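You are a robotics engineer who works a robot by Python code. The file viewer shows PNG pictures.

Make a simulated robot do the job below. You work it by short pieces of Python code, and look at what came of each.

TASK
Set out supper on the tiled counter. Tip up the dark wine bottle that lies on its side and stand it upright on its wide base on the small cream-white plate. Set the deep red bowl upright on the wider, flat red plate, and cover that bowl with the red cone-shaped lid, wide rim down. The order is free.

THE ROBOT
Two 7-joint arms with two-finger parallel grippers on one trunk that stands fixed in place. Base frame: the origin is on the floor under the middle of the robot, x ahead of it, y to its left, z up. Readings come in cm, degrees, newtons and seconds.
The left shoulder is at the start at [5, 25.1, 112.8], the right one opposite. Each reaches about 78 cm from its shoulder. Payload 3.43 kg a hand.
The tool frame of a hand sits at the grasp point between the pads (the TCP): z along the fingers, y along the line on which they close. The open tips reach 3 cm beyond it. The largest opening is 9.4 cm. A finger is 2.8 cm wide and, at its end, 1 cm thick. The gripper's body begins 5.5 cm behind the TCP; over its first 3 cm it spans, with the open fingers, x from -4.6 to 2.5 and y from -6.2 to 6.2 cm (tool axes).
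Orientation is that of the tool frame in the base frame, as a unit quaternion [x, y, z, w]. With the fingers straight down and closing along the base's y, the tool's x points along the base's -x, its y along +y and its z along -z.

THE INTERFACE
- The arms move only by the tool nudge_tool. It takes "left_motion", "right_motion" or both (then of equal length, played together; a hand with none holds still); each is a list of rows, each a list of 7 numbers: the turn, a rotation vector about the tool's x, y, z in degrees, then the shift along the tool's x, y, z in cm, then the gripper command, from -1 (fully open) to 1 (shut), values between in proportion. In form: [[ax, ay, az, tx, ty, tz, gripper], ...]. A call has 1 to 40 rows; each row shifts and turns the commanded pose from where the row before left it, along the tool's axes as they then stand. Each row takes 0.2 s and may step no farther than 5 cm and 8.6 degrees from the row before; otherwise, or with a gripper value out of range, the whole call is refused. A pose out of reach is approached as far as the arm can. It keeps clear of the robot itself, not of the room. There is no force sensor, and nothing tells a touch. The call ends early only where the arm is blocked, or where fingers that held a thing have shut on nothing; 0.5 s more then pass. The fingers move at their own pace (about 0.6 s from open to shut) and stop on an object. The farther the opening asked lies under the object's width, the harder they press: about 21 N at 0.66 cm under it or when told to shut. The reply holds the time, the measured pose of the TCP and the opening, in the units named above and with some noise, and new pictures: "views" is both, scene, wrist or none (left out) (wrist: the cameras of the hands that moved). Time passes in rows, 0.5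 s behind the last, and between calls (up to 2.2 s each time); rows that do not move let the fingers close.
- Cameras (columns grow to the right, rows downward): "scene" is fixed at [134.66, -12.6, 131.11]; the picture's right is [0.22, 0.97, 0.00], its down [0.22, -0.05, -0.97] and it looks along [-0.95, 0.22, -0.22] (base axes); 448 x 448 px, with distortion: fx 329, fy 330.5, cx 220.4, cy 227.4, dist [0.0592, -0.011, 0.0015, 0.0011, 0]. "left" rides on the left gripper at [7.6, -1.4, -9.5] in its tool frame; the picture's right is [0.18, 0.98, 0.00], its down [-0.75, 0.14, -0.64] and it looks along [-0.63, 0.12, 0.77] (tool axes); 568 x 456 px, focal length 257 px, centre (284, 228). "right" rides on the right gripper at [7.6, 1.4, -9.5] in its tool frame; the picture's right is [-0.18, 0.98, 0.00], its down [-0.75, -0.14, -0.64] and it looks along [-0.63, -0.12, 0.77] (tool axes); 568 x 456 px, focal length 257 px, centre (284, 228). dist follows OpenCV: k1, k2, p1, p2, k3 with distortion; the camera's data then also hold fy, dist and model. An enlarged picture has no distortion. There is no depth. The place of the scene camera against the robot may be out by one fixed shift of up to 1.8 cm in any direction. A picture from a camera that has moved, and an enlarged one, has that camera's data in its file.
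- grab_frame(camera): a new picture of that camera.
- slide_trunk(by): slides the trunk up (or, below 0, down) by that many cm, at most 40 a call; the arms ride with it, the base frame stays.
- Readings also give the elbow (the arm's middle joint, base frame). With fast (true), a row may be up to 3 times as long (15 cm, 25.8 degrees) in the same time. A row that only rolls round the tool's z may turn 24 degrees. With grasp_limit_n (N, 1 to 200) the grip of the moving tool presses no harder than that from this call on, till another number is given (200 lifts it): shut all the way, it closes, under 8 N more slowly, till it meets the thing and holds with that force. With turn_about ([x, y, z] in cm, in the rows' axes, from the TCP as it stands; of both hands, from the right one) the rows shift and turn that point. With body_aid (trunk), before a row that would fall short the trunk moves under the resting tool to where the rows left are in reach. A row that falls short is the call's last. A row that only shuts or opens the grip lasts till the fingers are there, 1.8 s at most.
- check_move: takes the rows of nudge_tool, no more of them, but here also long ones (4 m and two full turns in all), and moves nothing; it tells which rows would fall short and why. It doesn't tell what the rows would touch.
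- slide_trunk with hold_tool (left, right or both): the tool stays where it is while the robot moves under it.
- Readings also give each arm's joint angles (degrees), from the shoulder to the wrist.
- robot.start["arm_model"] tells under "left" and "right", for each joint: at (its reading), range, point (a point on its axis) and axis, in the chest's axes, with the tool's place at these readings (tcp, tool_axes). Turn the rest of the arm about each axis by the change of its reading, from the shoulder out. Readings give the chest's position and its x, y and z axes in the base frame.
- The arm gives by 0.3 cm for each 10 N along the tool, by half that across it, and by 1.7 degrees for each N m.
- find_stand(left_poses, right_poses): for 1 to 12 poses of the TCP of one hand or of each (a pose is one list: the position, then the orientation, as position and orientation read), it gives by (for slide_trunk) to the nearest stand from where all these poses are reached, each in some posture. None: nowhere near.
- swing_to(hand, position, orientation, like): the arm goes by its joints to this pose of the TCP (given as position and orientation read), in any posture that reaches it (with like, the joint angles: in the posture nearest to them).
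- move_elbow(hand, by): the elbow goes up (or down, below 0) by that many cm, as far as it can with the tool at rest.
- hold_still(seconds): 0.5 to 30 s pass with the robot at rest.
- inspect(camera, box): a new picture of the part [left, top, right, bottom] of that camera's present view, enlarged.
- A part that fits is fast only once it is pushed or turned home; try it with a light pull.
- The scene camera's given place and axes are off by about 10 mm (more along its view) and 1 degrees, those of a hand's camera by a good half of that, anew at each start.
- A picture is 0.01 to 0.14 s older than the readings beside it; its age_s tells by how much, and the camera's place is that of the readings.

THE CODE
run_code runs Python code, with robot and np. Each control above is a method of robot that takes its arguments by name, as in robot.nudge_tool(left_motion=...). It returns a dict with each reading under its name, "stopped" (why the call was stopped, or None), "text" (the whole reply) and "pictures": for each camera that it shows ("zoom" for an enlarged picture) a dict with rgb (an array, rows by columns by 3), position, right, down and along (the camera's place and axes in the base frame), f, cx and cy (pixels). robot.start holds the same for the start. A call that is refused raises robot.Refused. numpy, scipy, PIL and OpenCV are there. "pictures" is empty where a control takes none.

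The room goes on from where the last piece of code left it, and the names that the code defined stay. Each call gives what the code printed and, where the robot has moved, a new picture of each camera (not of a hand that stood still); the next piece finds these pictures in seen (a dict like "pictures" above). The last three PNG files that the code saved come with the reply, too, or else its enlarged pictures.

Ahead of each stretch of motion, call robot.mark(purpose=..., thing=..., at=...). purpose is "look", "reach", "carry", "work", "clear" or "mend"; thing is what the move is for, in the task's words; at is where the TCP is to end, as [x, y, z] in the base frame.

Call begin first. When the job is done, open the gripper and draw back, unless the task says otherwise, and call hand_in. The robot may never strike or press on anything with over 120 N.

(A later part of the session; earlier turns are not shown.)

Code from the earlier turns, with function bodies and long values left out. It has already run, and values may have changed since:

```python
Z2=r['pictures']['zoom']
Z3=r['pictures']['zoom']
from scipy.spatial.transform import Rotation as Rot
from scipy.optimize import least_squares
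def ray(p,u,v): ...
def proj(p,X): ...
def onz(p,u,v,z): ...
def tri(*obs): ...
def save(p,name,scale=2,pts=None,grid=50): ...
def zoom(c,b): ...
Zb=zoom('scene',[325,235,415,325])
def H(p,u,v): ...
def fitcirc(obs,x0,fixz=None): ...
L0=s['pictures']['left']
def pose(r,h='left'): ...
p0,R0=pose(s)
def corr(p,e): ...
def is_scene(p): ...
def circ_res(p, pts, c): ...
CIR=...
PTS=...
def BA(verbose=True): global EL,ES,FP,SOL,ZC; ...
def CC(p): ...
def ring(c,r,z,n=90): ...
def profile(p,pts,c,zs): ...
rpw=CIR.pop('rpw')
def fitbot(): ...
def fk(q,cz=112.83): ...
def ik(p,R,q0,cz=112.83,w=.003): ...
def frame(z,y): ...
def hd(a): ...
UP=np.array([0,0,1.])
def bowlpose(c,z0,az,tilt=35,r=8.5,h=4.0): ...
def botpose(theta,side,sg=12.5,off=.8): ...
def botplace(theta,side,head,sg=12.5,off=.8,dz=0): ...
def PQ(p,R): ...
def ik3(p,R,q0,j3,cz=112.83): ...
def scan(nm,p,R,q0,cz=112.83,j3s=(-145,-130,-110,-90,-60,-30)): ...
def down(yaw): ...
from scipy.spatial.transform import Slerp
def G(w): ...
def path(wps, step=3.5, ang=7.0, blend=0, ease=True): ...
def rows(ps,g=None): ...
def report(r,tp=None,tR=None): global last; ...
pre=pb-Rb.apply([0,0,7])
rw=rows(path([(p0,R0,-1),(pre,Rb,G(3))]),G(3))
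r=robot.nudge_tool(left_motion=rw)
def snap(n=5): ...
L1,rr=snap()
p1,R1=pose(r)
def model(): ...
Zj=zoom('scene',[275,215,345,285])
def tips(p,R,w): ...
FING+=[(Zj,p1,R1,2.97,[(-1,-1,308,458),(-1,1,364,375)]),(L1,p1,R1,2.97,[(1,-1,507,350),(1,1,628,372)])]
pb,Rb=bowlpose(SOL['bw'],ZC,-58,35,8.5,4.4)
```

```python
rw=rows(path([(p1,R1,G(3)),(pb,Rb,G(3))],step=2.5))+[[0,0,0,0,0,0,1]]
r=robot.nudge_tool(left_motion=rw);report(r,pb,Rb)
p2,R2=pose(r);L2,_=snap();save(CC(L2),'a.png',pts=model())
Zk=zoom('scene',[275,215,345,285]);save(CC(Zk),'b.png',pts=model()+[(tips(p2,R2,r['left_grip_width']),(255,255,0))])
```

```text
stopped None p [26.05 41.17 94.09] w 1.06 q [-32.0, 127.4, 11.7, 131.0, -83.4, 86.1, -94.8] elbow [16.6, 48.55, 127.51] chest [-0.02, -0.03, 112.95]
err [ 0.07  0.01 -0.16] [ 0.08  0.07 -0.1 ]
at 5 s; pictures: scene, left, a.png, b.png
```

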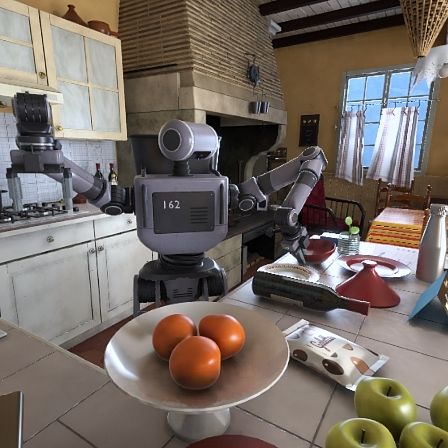

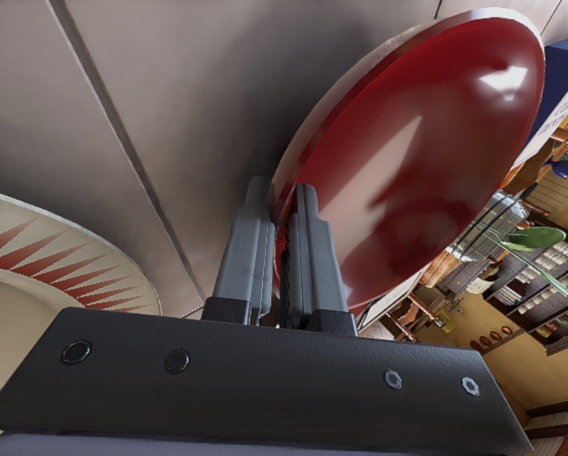

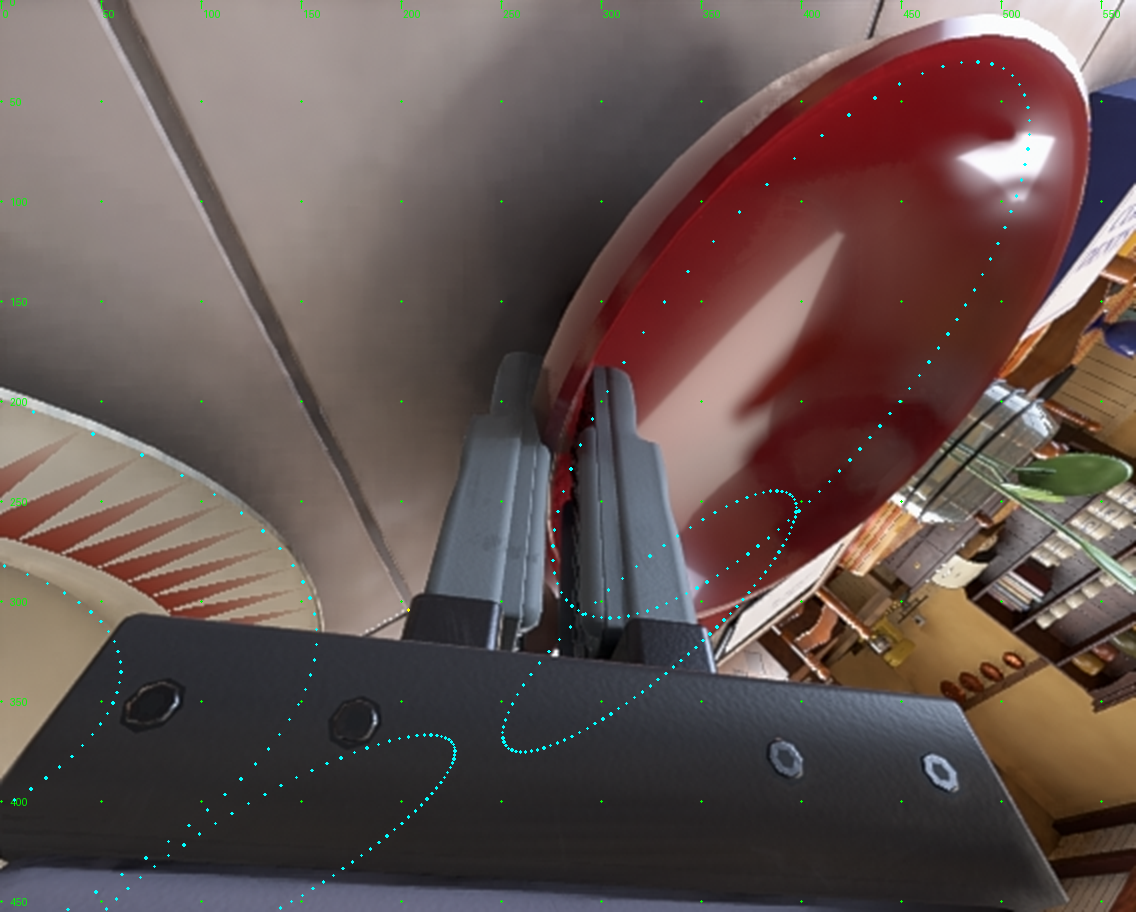

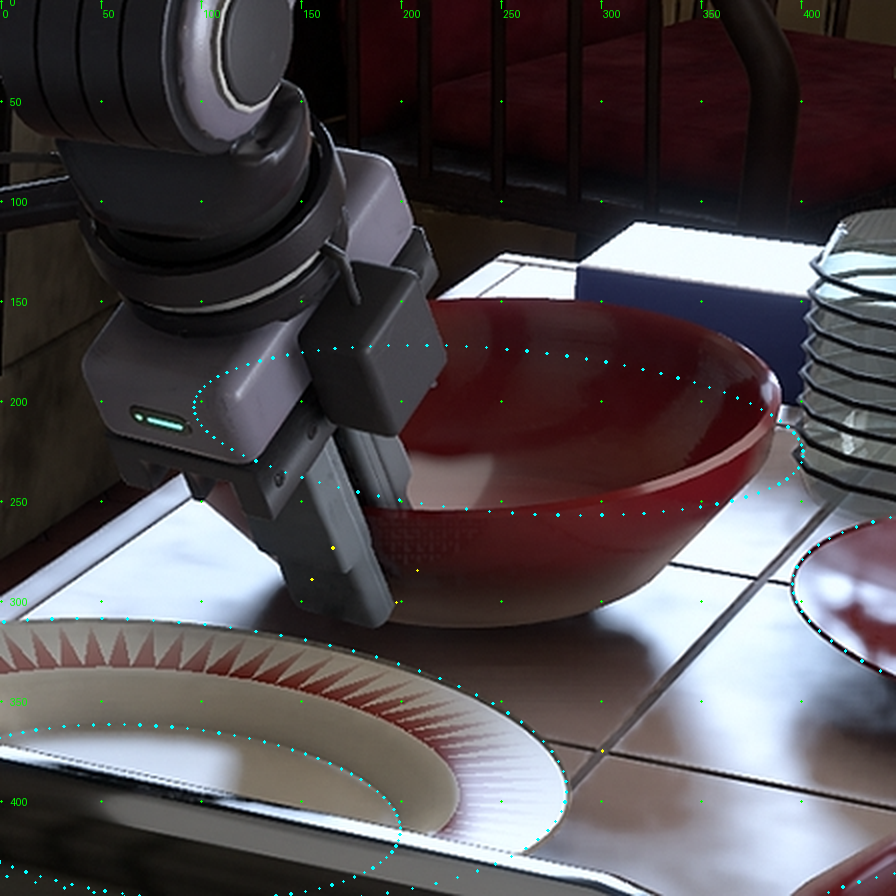

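```python
def fittilt(obs,c0,rad):
    r=least_squares(lambda x:np.concatenate([circ_res(CC(p),pts,[x[0],x[1],x[2],rad,x[3],x[4]]) for p,pts in obs]),np.r_[c0[:3],0,0])
    n=np.r_[r.x[3:],1];n/=np.linalg.norm(n);print('c',r.x[:3],'n',n.round(3).tolist(),'tilt',np.degrees(np.arccos(n[2])).round(1),'rms',np.std(r.fun).round(3));return r.x[:3],n
inhand=[(990,14),(1055,35),(1083,85),(1089,140),(1075,220),(1040,305),(985,395),(900,490),(800,570),(730,608),(880,37),(790,100),(690,198),(600,312),(560,400)]
cb,nb=fittilt([(L2,inhand),(Zk,[(440,299),(520,298),(620,305),(710,331),(765,368),(781,402),(765,438),(700,477),(600,501),(480,511),(400,510)])],SOL['bw'],SOL['bw'][3])
def align(a,b):
    v=np.cross(a,b);return Rot.from_rotvec(v/np.linalg.norm(v)*np.arctan2(np.linalg.norm(v),a@b))
cT=R2.inv().apply(cb-p2);nT=R2.inv().apply(nb)
Rpl=Rot.from_euler('z',-30,degrees=True)*align(nb,UP)*R2
HB=SOL['bw'][2]-ZC
ppl=np.r_[SOL['rp'][:2],ZC+.55+HB]-Rpl.apply(cT);print(cT,ppl)
hov=ppl+UP*3
ps=path([(p2,R2,1),(p2+UP*5.5,align(nb,UP)*R2,1),(ppl+UP*5,Rpl,1),(hov,Rpl,1)],step=2.5,ang=5,blend=2)
rw=rows(ps);print(len(rw),robot.check_move(left_motion=rw)['text'])
for p,R,g in ps: print(p+R.apply(cT-nT*HB))
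```

```text
c [21.2  47.64 95.52] n [0.038, -0.152, 0.988] tilt 9.0 rms 0.109
[0.7  7.42 3.46] [36.49 55.17 95.04]
12 every row is in reach
[21.01 48.38 90.69]
[21.03 48.32 91.19]
[21.08 48.13 92.63]
[21.46 48.26 94.25]
[22.78 49.67 94.98]
[24.77 51.96 95.06]
[26.81 54.23 95.13]
[28.87 56.46 95.19]
[30.94 58.65 95.25]
[33.03 60.79 95.32]
[34.79 62.56 94.98]
[35.54 63.3  94.01]
[35.56 63.33 93.4 ]
at 5 s; pictures: scene
```

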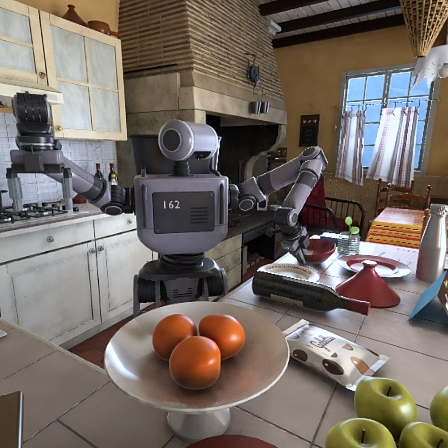

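```python
robot.mark(purpose='carry',thing='deep red bowl',at=[float(v) for v in ppl])
r=robot.nudge_tool(left_motion=rw);report(r,hov,Rpl)
p3,R3=pose(r);L3,_=snap()
def tring(c,n,rad): return c+align(UP+1e-9*np.array([1,0,0]),n).apply(ring([0,0],rad,0))
ex=[(tring(p3+R3.apply(cT),R3.apply(nT),8.73),(255,255,0))]
save(CC(L3),'a.png',pts=model()[2:3]+ex)
Zl=zoom('scene',[320,215,420,315]);save(CC(Zl),'b.png',pts=model()[2:3]+ex)
```

```text
stopped None p [36.89 55.4  98.32] w 1.23 q [-18.3, 114.3, 4.7, 103.1, -94.5, 82.2, -158.2] elbow [10.59, 52.25, 124.03] chest [-0.0, -0.0, 112.95]
err [0.4  0.23 0.28] [-0.22 -0.25  0.2 ]
at 7 s; pictures: scene, left, a.png, b.png
```

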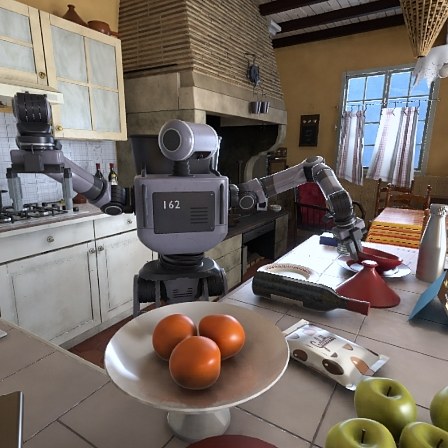

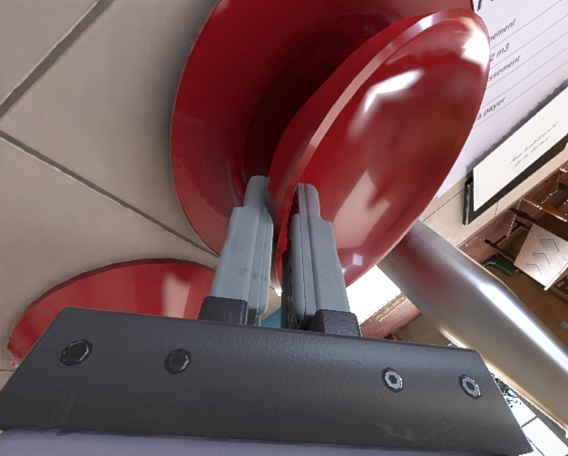

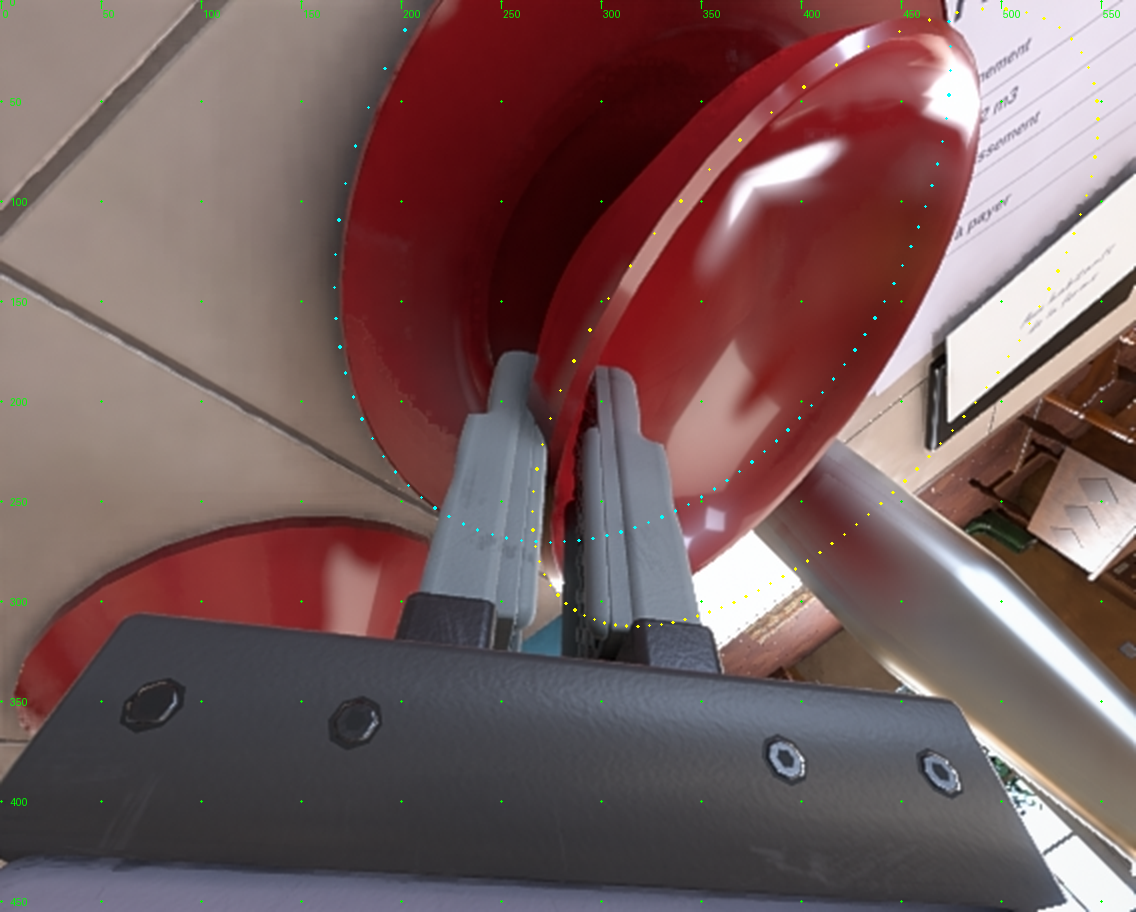

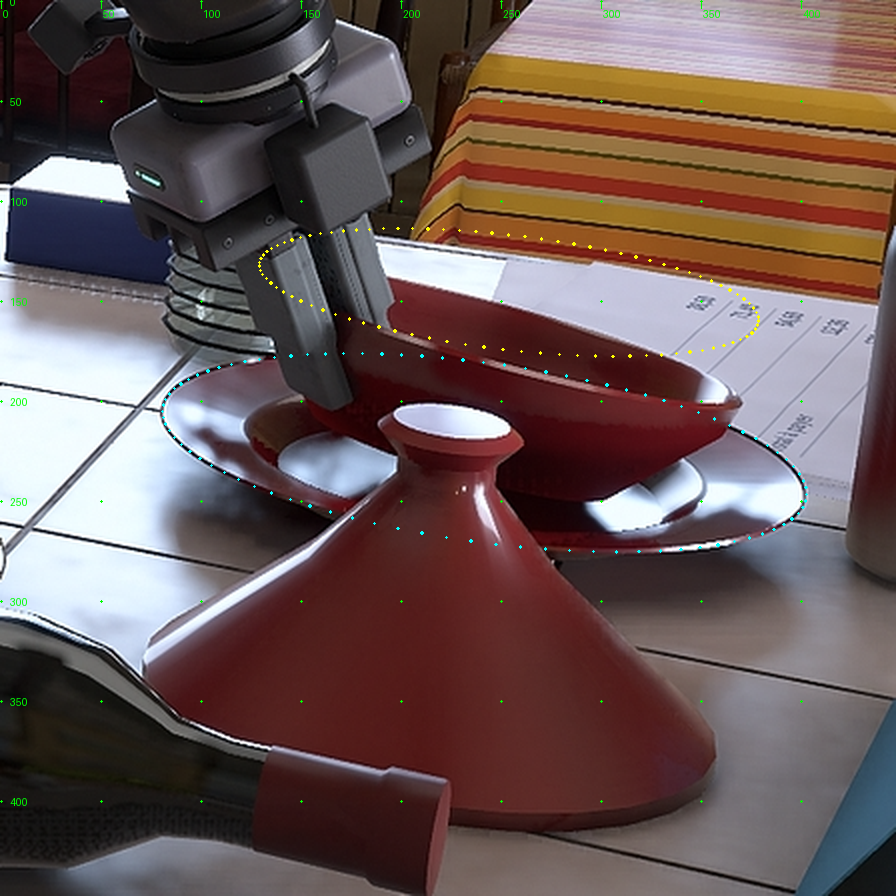

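```python
def camM(p): return np.stack([p['right'],p['down'],p['along']],1)
MC=R0.inv().as_matrix()@camM(L0);TC=R0.inv().apply(L0['position']-p0)
def tool_from(p):
    R=Rot.from_matrix(camM(p)@np.linalg.inv(MC));return p['position']-R.apply(TC),R
print(TC,R3.inv().apply(r['pictures']['left']['position']-p3) if 'left' in r['pictures'] else None)
for Lx,px,Rx in((L1,p1,R1),(L2,p2,R2),(L3,p3,R3)): print(Rx.inv().apply(Lx['position']-px),np.degrees((tool_from(Lx)[1]*Rx.inv()).as_rotvec()))
CIR['rp'][0].append((L3,[(437,3),(395,75),(362,160),(342,260),(343,350),(365,425),(400,480),(430,507)]))
CIR['ld'][0].append((L3,[(20,655),(60,603),(120,562),(200,531),(300,517),(380,523),(425,536)]))
PTS['t1'][0].append((L2,411,608))
BA()
cb,nb=fittilt([(L3,[(920,20),(965,45),(981,110),(972,190),(940,280),(890,372),(835,440),(760,518),(700,563),(553,575),(800,78),(700,165),(620,280)]),(Zl,[(395,279),(500,302),(600,333),(690,368),(741,402),(700,409),(600,392),(500,366),(400,336)])],p3+R3.apply(cT),8.73)
Zm=zoom('scene',[340,235,405,300]);save(CC(Zm),'b.png',pts=model()[2:3]+[(tring(cb,nb,8.73),(255,255,0)),(tring(cb-nb*HB,nb,5.4),(255,255,0))])
print('base centre',cb-nb*HB,'lowest',tring(cb-nb*HB,nb,5.4)[:,2].min())
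```

```text
[ 7.6  -1.53 -9.46] None
[ 7.7  -1.46 -9.43] [-0.08  0.07 -0.12]
[ 7.78 -1.43 -9.54] [ 0.08 -0.08 -0.02]
[ 7.7  -1.38 -9.4 ] [-0.05 -0.08 -0.04]
ES [-0.81 -0.52  2.14 -0.26 -0.22 -0.29] EL [ 0.43 -0.66  0.79  0.1  -0.37 -0.32] ZC 89.84 +- 0.1 FP [1.4  0.08 3.03] sd first [0.05 0.07 0.08 0.02]
prior None rms 0.99
wp [37.64 30.86 91.98  9.92] rms 0.91
bw [21.49 48.4  94.74  8.76] rms 1.04
rp [35.73 63.39 92.09 11.45] rms 1.73
ld [52.98 48.85 89.98  8.59] rms 1.58
wpw [37.7  30.91 90.39  5.93] rms 1.01
knob [52.86 48.8  99.82] rms 0.72
card [68.79 48.57 90.02] rms 0.42
t1 [35.1  44.8  89.83] rms 0.38
t2 [71.58 32.99 89.85] rms 0.66
pk1 [66.08 22.08 91.96] rms 0.31
steel [ 46.3   76.08 114.51] rms 0.19
fing None rms 0.67
c [36.36 61.51 98.36] n [0.014, 0.285, 0.958] tilt 16.6 rms 0.667
base centre [36.29 60.11 93.68] lowest 92.13403437359341
at 7 s; pictures: b.png
```

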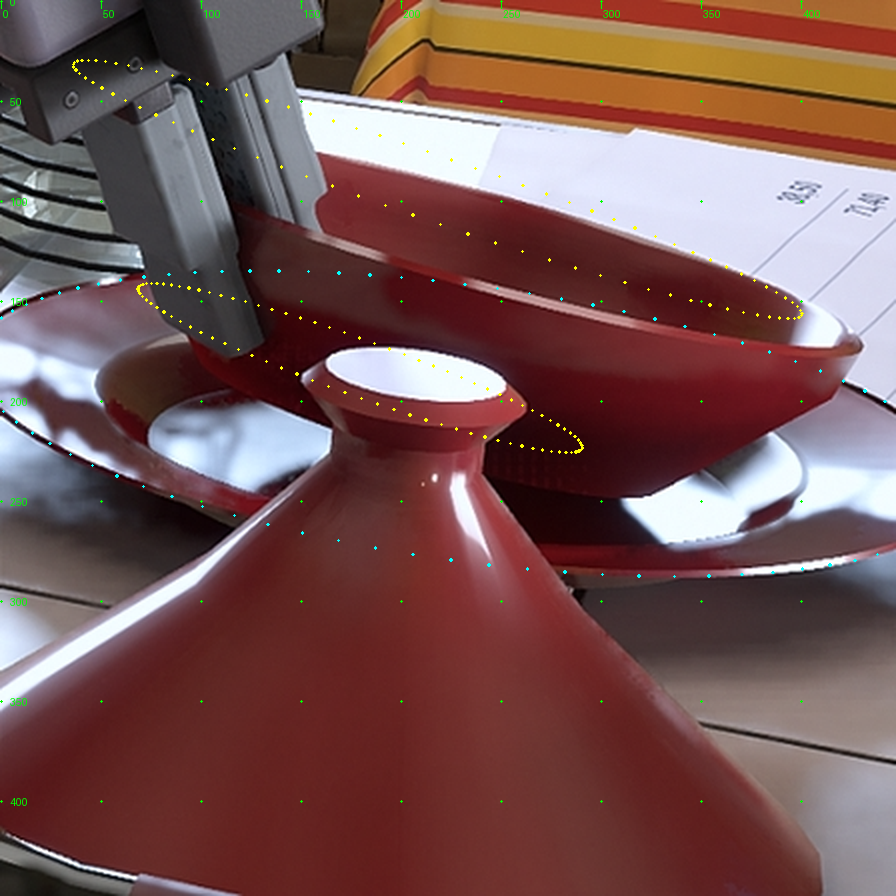

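```python
def fittilt(obs,c0,rad,n0=(0,0)):
    def res(x):
        n=np.r_[x[3:],1];n/=np.linalg.norm(n);C=x[:3]+align(UP+np.array([1e-7,0,0]),n).apply(ring([0,0],rad,0,1500));o=[]
        for p,pts in obs:
            q=CC(p);uv=proj(q,C)
            for u,v in pts:
                w=np.array([u/2-.5,v/2-.5]);i=np.argmin(np.linalg.norm(uv[:-1]-w,axis=1));t=uv[i+1]-uv[i];t/=np.linalg.norm(t);e=w-uv[i]
                o.append((t[0]*e[1]-t[1]*e[0])*((C[i]-q['position'])@q['along'])/q['f'])
        return np.array(o)
    r=least_squares(res,np.r_[c0[:3],n0])
    n=np.r_[r.x[3:],1];n/=np.linalg.norm(n);print('c',r.x[:3],'n',n.round(3).tolist(),'tilt',np.degrees(np.arccos(n[2])).round(1),'rms',np.std(r.fun).round(3));return r.x[:3],n
cb,nb=fittilt([(L3,[(920,20),(965,45),(981,110),(972,190),(940,280),(890,372),(835,440),(760,518),(700,563),(553,575),(800,78),(700,165),(620,280)]),(Zm,[(325,154),(480,187),(650,243),(800,299),(863,345),(830,357),(700,339),(500,292),(300,229)])],[35.8,63,96.7],8.75,(0,.2))
save(CC(Zm),'b.png',pts=model()[2:3]+[(tring(cb,nb,8.73),(255,255,0)),(tring(cb-nb*HB,nb,5.4),(255,255,0)),(ring(SOL['rp'],6.85,ZC+.6),(255,0,255))])
print('base centre',cb-nb*HB,'lowest',tring(cb-nb*HB,nb,5.4)[:,2].min())
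```

```text
c [36.09 63.7  96.74] n [-0.007, 0.194, 0.981] tilt 11.2 rms 0.114
base centre [36.12 62.75 91.94] lowest 90.89425034313814
at 7 s; pictures: b.png
```

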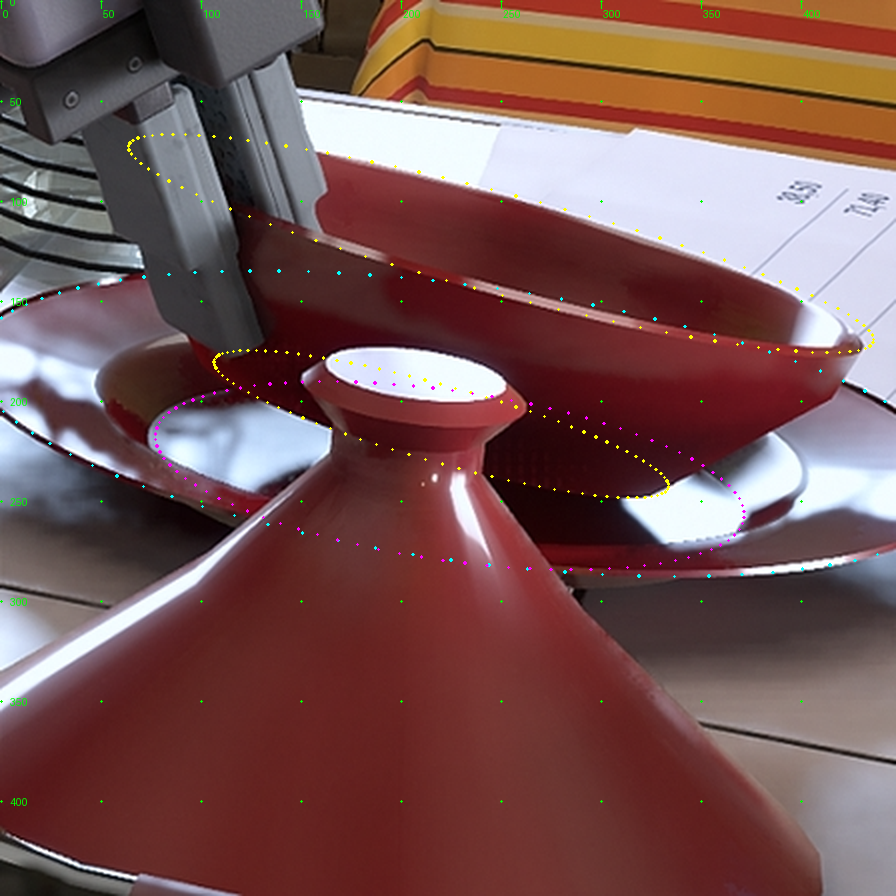

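```python
CIR['rpe']=[[(Zm,[(96,385),(130,351),(807,475),(780,441)]),(Zb,[(220,280),(735,343),(430,226),(600,258)]),(Z3,[(720,503),(833,570),(620,768),(760,700)])],[35.7,63.4,91.4,8.1]]
CIR['rpw']=rpw; rpw[0][1]=(Zb,[(259,318),(290,287),(360,276),(560,300),(650,335),(686,375)])
BA()
def plate_z(P):
    rr=np.linalg.norm(P[...,:2]-SOL['rp'][:2],axis=-1)
    return np.interp(rr,[0,SOL['rpw'][3],SOL['rpe'][3],SOL['rp'][3]],[SOL['rpw'][2]]*2+[SOL['rpe'][2],SOL['rp'][2]])
pd=np.r_[SOL['rp'][:2],SOL['rpw'][2]+HB]-Rpl.apply(cT);print(pd)
for w in(1.1,1.5,1.8,2.2):
    Pf=pd+Rpl.apply([[x,-w/2-1,3] for x in(-1.4,0,1.4)]);print(w,Pf[:,2]-plate_z(Pf))
```

```text
ES [-0.72 -0.54  2.12 -0.28 -0.26 -0.29] EL [ 0.41 -0.67  0.82  0.1  -0.31 -0.3 ] ZC 89.82 +- 0.1 FP [1.4  0.07 3.04] sd first [0.05 0.07 0.08 0.02]
prior None rms 0.99
wp [37.63 30.89 91.96  9.92] rms 0.91
bw [21.49 48.42 94.73  8.76] rms 1.04
rp [35.72 63.41 92.08 11.46] rms 1.74
ld [52.97 48.88 89.97  8.58] rms 1.63
wpw [37.69 30.94 90.37  5.93] rms 1.01
rpe [35.82 63.11 91.61  8.27] rms 3.46
rpw [35.62 63.27 90.38  6.88] rms 1.51
knob [52.85 48.82 99.82] rms 0.71
card [68.78 48.61 90.01] rms 0.43
t1 [35.09 44.82 89.82] rms 0.36
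t2 [71.56 33.04 89.83] rms 0.69
pk1 [66.06 22.13 91.94] rms 0.28
steel [ 46.29  76.09 114.52] rms 0.03
fing None rms 0.7
[36.66 55.26 95.03]
1.1 [-0.05  0.07  0.11]
1.5 [-0.16 -0.07 -0.  ]
1.8 [-0.25 -0.15 -0.09]
2.2 [-0.36 -0.27 -0.21]
at 7 s; pictures: none, as the robot has not moved
```

```python
pd=np.array([36.6,55.2,95.45])
robot.mark(purpose='carry',thing='deep red bowl',at=[float(v) for v in pd])
r=robot.nudge_tool(left_motion=rows(path([(p3,R3,1),(pd,Rpl,1)],step=1.0)));report(r,pd,Rpl)
p4,R4=pose(r);L4,_=snap()
ex=[(ring(SOL['rp'],8.75,SOL['rpw'][2]+HB),(255,255,0))]
save(CC(L4),'a.png',pts=model()[2:3]+ex)
Zn=zoom('scene',[335,230,415,310]);save(CC(Zn),'b.png',pts=model()[2:3]+ex)
```

```text
stopped None p [36.35 55.09 95.26] w 1.0 q [-22.3, 113.6, 4.1, 104.6, -97.1, 79.1, -155.2] elbow [11.42, 52.48, 122.93] chest [-0.01, -0.01, 112.95]
err [-0.25 -0.11 -0.19] [ 0.13  0.28 -0.04]
at 9 s; pictures: scene, left, a.png, b.png
```

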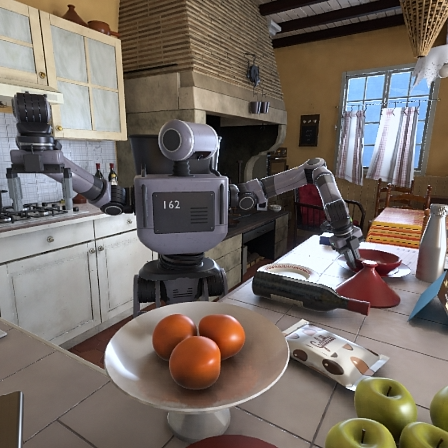

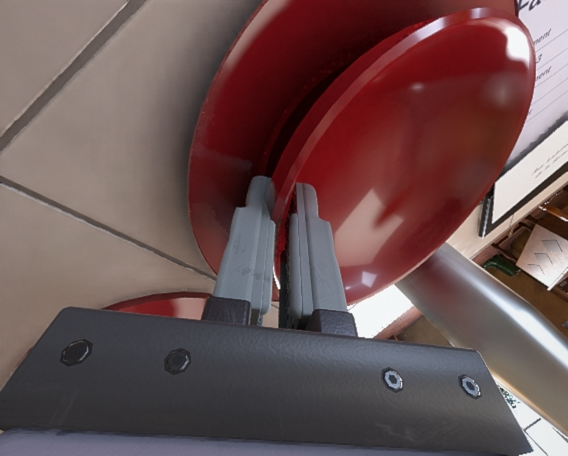

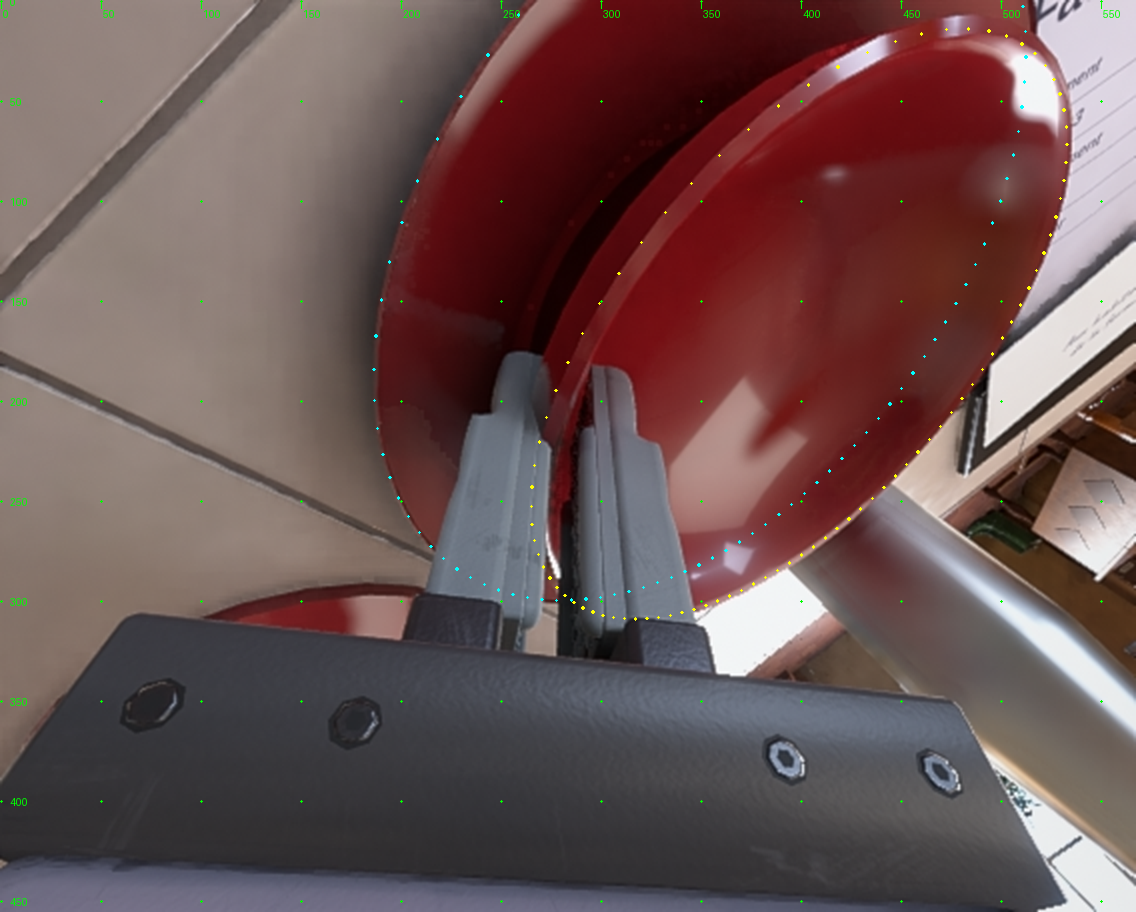

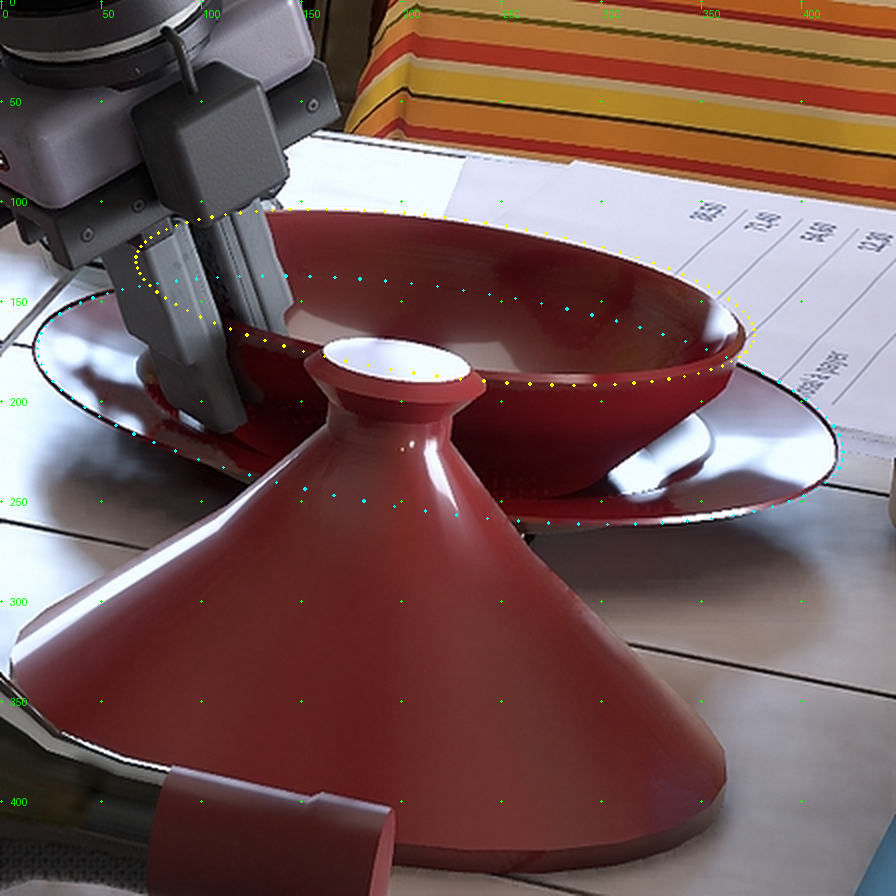

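```python
pw=p4-R4.apply([0,0,8])
robot.mark(purpose='clear',thing='deep red bowl',at=[float(v) for v in pw])
r=robot.nudge_tool(left_motion=[[0,0,0,0,0,0,G(1.9)]]+rows(path([(p4,R4,G(1.9)),(pw,R4,G(3.5))],step=2.5)));report(r,pw,R4)
p5,R5=pose(r);L5,_=snap()
save(CC(L5),'a.png',pts=model()[2:4]+ex)
Zo=zoom('scene',[335,230,415,310]);save(CC(Zo),'b.png')
```

```text
stopped None p [ 36.8   51.58 102.33] w 3.33 q [-16.1, 119.5, 8.6, 107.0, -88.5, 86.9, -155.4] elbow [10.89, 50.73, 126.47] chest [-0.02, -0.03, 112.95]
err [-0.03  0.07 -0.07] [ 0.11 -0.06 -0.25]
at 11 s; pictures: scene, left, a.png, b.png
```

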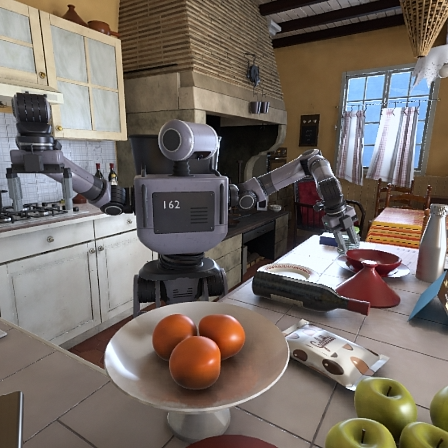

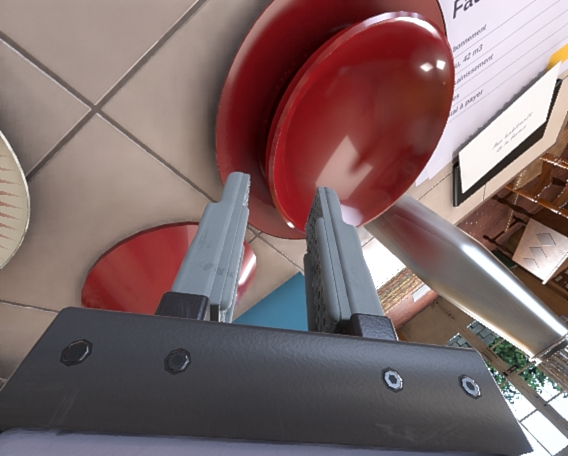

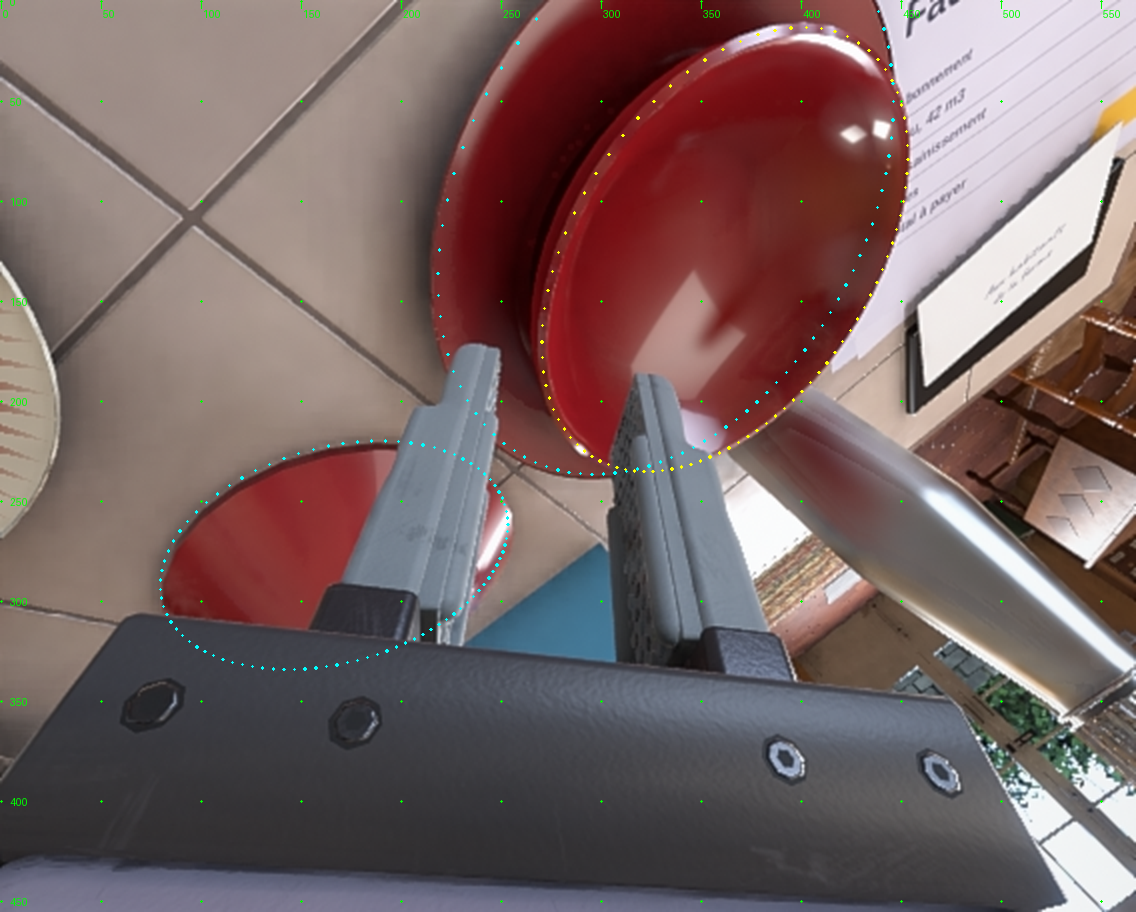

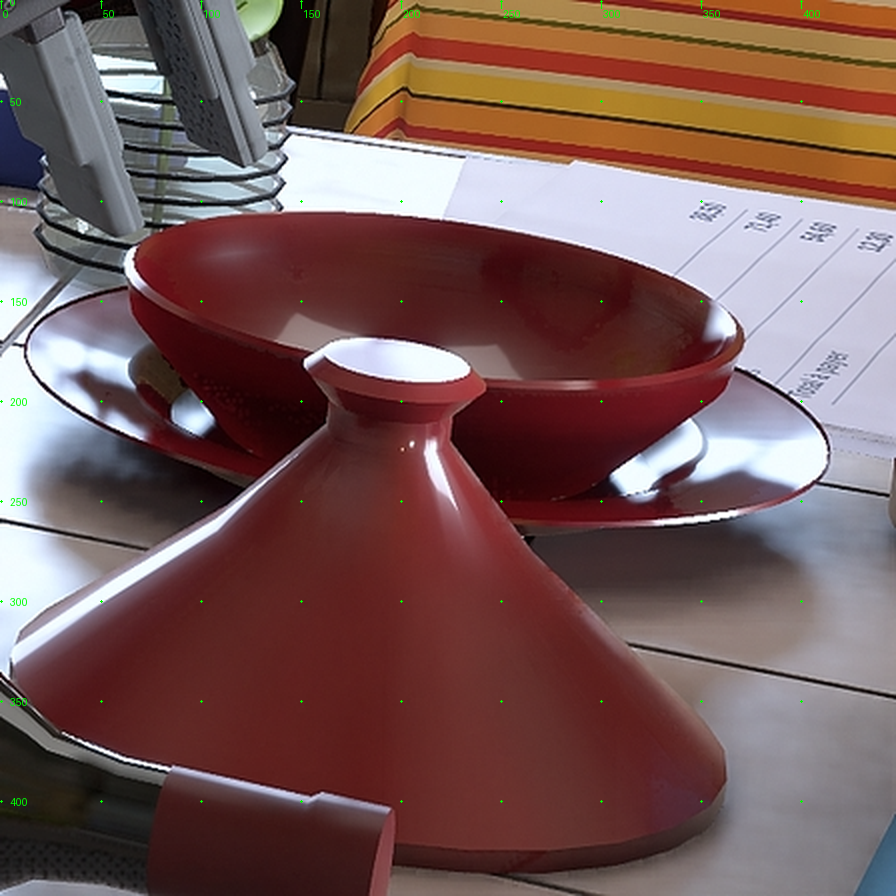

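```python
def zoomL(b,L):
    z=dict(zoom('left',b))
    for k in('position','right','down','along'): z[k]=L[k]
    return z
Zp=zoomL([215,0,505,245],L5);save(Zp,'a.png')
Zq=zoomL([70,180,270,340],L5);save(Zq,'b.png')
```

```text
at 11 s; pictures: a.png, b.png
```

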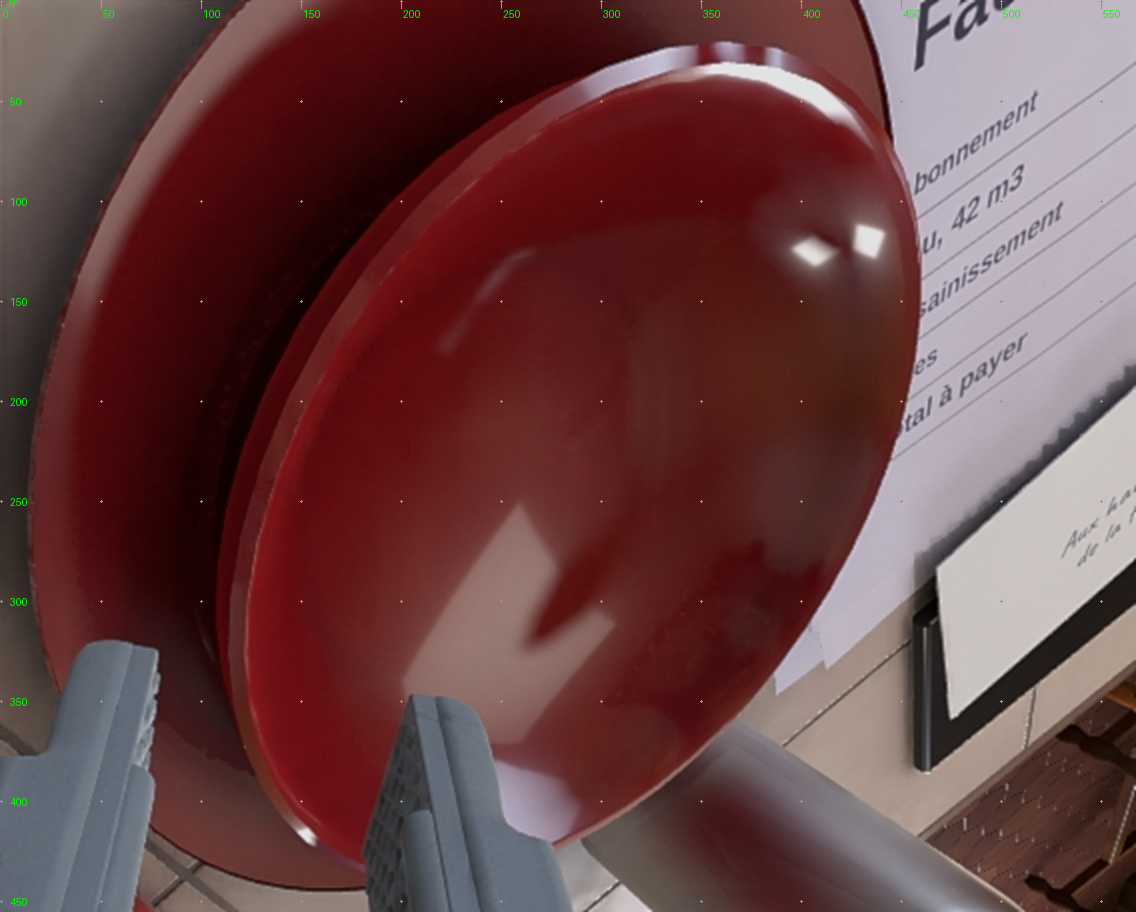

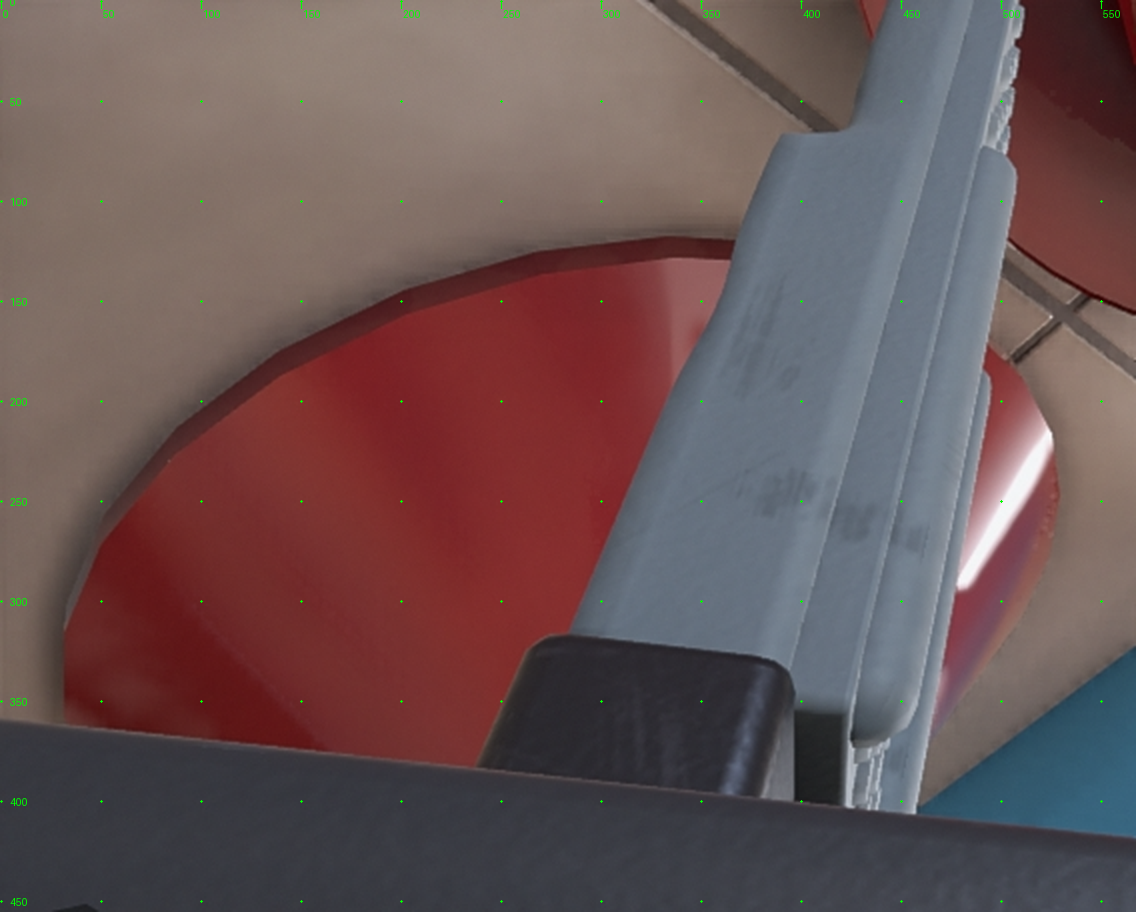

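```python
CIR['ld']=[[(Zq,[(64,630),(100,545),(170,460),(280,375),(410,314),(545,274),(670,258),(1018,368),(1052,432),(1058,500),(1035,590),(985,668)]),(Zo,[(15,640),(10,668),(725,755),(724,790),(690,820),(625,840),(540,850),(450,848)]),(Z2,[(665,540),(692,482),(752,445),(820,427)]),(L3,[(60,608),(120,570),(200,540),(300,526),(380,532)])],[53,48.8,90.6,8.6]]
CIR['bw2']=[[(Zp,[(725,42),(800,57),(865,105),(905,175),(920,270),(910,390),(875,505),(820,610),(740,718),(660,792),(580,840),(300,840),(250,765),(231,680),(232,590),(255,480),(300,368),(370,260),(470,160),(585,80),(660,51)]),(Zo,[(125,262),(160,230),(230,215),(320,211),(440,220),(560,244),(660,274),(720,305),(745,338),(720,368),(650,386),(560,391),(500,390),(280,355),(200,330),(145,298)])],[35.7,63.2,95.3,8.75]]
CIR['rp2']=[[(Zp,[(225,5),(150,105),(80,255),(35,410),(27,530),(45,650),(200,862),(320,890),(868,20),(888,110)]),(Zo,[(25,348),(60,307),(110,289),(60,402),(140,443),(230,479),(560,527),(680,524),(790,499),(830,450),(800,400),(750,372)])],[35.7,63.2,92.1,11.45]]
for k in('rpe','rpw'): CIR.pop(k)
PTS['t1'][0].append((L5,190,217)); PTS['t4']=[[(Zp,187,874),(Zo,530,537)],True]
FING+=[(Zo,p5,R5,3.33,[(-1,-1,143,229),(-1,1,246,167),(1,1,193,146)])]
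BA()
kn=SOL['knob'].copy();Rl=down(0);prel=kn+UP*6
rw=rows(path([(p5,R5,G(6)),(np.r_[(p5[:2]+kn[:2])/2,prel[2]+.5],Slerp([0,1],Rot.concatenate([R5,Rl]))(.5),G(6)),(prel,Rl,G(6))],step=3.2))
print(len(rw),robot.check_move(left_motion=rw)['text'])
full=rw+rows(path([(prel,Rl,0),(kn+UP*.8,Rl,0),(kn+UP*9,Rl,0),(np.r_[SOL['bw2'][:2],109],Rl,0),(np.r_[SOL['bw2'][:2],106],Rl,0)]))
print(robot.check_move(left_motion=full)['text'])
```

```text
ES [-0.7  -0.77  1.93 -0.39 -0.27 -0.43] EL [ 0.37 -0.69  0.83 -0.06 -0.24 -0.4 ] ZC 89.95 +- 0.1 FP [1.4  0.08 3.01] sd first [0.05 0.06 0.08 0.02]
prior None rms 1.0
wp [37.71 30.93 92.03  9.93] rms 1.04
bw [21.55 48.39 94.78  8.76] rms 1.15
rp [35.75 63.4  92.2  11.47] rms 1.65
ld [53.04 48.99 90.66  8.6 ] rms 2.3
wpw [37.76 30.97 90.43  5.95] rms 1.08
bw2 [35.78 63.3  95.31  8.85] rms 1.45
rp2 [35.75 63.15 92.19 11.55] rms 0.99
knob [52.9  48.89 99.94] rms 0.91
card [68.87 48.72 90.16] rms 0.3
t1 [35.19 44.84 89.93] rms 0.73
t2 [71.69 33.14 89.96] rms 0.75
pk1 [66.19 22.21 92.06] rms 0.44
steel [ 46.27  76.17 114.64] rms 0.63
t4 [47.88 58.04 89.95] rms 13.54
fing None rms 1.01
7 left hand would fall short: row 6, 7 (row 6: joint 1, 7 at its end (1 is at the shoulder); short by 2.8 cm and 5.0 degrees; another posture of the arm reaches the last pose; with body_aid the robot looks for a place from which the rows are in reach)
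left hand would fall short: row 6, 7, 12, 13, 14, 15, 16, 17, 18 (row 6: joint 1, 7 at its end (1 is at the shoulder); short by 2.8 cm and 5.0 degrees; another posture of the arm reaches the last pose; with body_aid the robot looks for a place from which the rows are in reach)
at 11 s; pictures: scene
```

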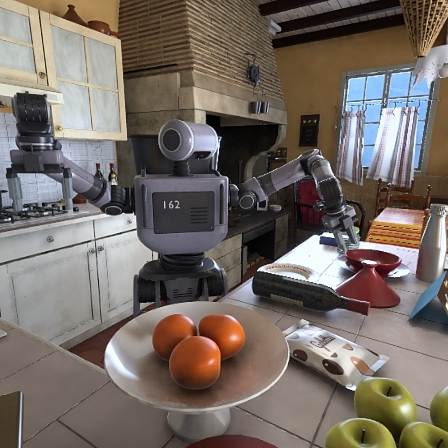

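```python
PTS.pop('t4');BA()
kn=SOL['knob'].copy();Rl=down(45);prel=kn+UP*6
rw=rows(path([(p5,R5,G(6)),(np.r_[(p5[:2]+kn[:2])/2,prel[2]+.5],Slerp([0,1],Rot.concatenate([R5,Rl]))(.5),G(6)),(prel,Rl,G(6))],step=3.2))
full=rw+rows(path([(prel,Rl,0),(kn+UP*.8,Rl,0),(kn+UP*9,Rl,0),(np.r_[SOL['bw2'][:2],109],Rl,0),(np.r_[SOL['bw2'][:2],106],Rl,0),(np.r_[SOL['bw2'][:2],112],Rl,0)]))
print(len(rw),robot.check_move(left_motion=full)['text'])
qa=np.array(last['left_joint angles'])
qb,e=ik3(prel,Rl,[120,46,-125,50,-67,93,-138],-128);print(qb,e)
for t in np.linspace(0,1,11):
    a,B,J=fk(qa+(qb-qa)*t);print(a,B[:,2],J[3])
```

```text
ES [-0.69 -0.79  1.91 -0.4  -0.28 -0.45] EL [ 0.36 -0.69  0.84 -0.06 -0.22 -0.4 ] ZC 89.92 +- 0.1 FP [1.4  0.08 3.01] sd first [0.05 0.06 0.08 0.02]
prior None rms 1.0
wp [37.71 30.93 92.03  9.93] rms 1.05
bw [21.55 48.39 94.78  8.76] rms 1.16
rp [35.75 63.41 92.2  11.47] rms 1.66
ld [53.04 49.   90.66  8.6 ] rms 2.31
wpw [37.76 30.98 90.43  5.95] rms 1.08
bw2 [35.79 63.3  95.31  8.85] rms 1.4
rp2 [35.75 63.15 92.2  11.54] rms 0.97
knob [52.9  48.9  99.95] rms 0.96
card [68.87 48.74 90.16] rms 0.24
t1 [35.19 44.85 89.91] rms 0.66
t2 [71.71 33.16 89.93] rms 0.91
pk1 [66.18 22.22 92.06] rms 0.4
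steel [ 46.28  76.17 114.65] rms 0.68
fing None rms 1.03
9 every row is in reach
[ 120.59   46.33 -128.     49.64  -64.94   92.56 -138.09] 5.091306320298841e-13
[ 36.8   51.64 102.37] [-0.06  0.45 -0.89] [ 11.04  50.87 126.61]
[ 33.94  56.13 100.89] [-0.1   0.31 -0.95] [  7.46  52.74 123.81]
[32.06 58.25 97.71] [-0.11  0.14 -0.98] [  5.49  54.05 120.08]
[31.84 58.18 93.85] [-0.1  -0.04 -0.99] [  5.34  54.76 116.12]
[33.33 56.44 90.39] [-0.09 -0.18 -0.98] [  6.91  54.88 112.66]
[36.15 53.72 88.15] [-0.1  -0.29 -0.95] [  9.88  54.44 110.33]
[39.75 50.84 87.6 ] [-0.12 -0.34 -0.93] [ 13.69  53.46 109.57]
[43.64 48.53 88.95] [-0.13 -0.33 -0.94] [ 17.68  52.02 110.61]
[47.42 47.33 92.32] [-0.13 -0.26 -0.96] [ 21.17  50.18 113.38]
[50.71 47.48 97.91] [-0.08 -0.15 -0.99] [ 23.53  48.   117.61]
[ 52.9   48.9  105.95] [ 0.  0. -1.] [ 24.31  45.55 122.82]
at 11 s; pictures: scene
```

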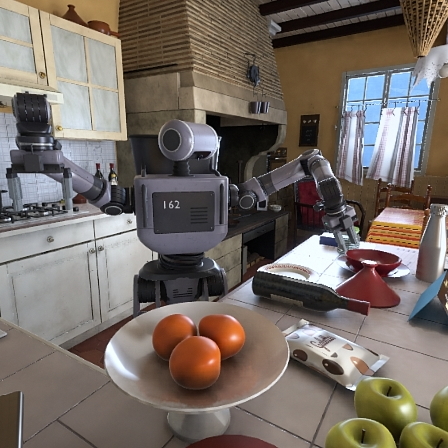

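```python
robot.mark(purpose='reach',thing='red cone-shaped lid',at=[float(v) for v in kn+UP*.9])
r=robot.nudge_tool(left_motion=rw);report(r,prel,Rl)
p6,R6=pose(r);L6,_=snap()
def mod(*ks): return [(ring(SOL[k],SOL[k][3],SOL[k][2]),(0,255,255)) for k in ks]
Zr=zoomL([150,20,450,330],L6)
save(CC(Zr),'a.png',pts=mod('ld')+[(ring(kn,1.65,kn[2],30),(255,255,0))])
Zs=zoom('scene',[335,230,415,310]);save(CC(Zs),'b.png',pts=[(tips(p6,R6,r['left_grip_width']),(255,255,0))])
```

```text
stopped None p [ 52.95  48.85 105.88] w 6.02 q [-52.9, 138.9, 32.1, 49.7, -49.5, 86.4, -141.6] elbow [24.44, 43.76, 125.45] chest [-0.02, -0.03, 112.95]
err [ 0.05 -0.05 -0.07] [-0.06 -0.15  0.28]
at 13 s; pictures: scene, left, a.png, b.png
```

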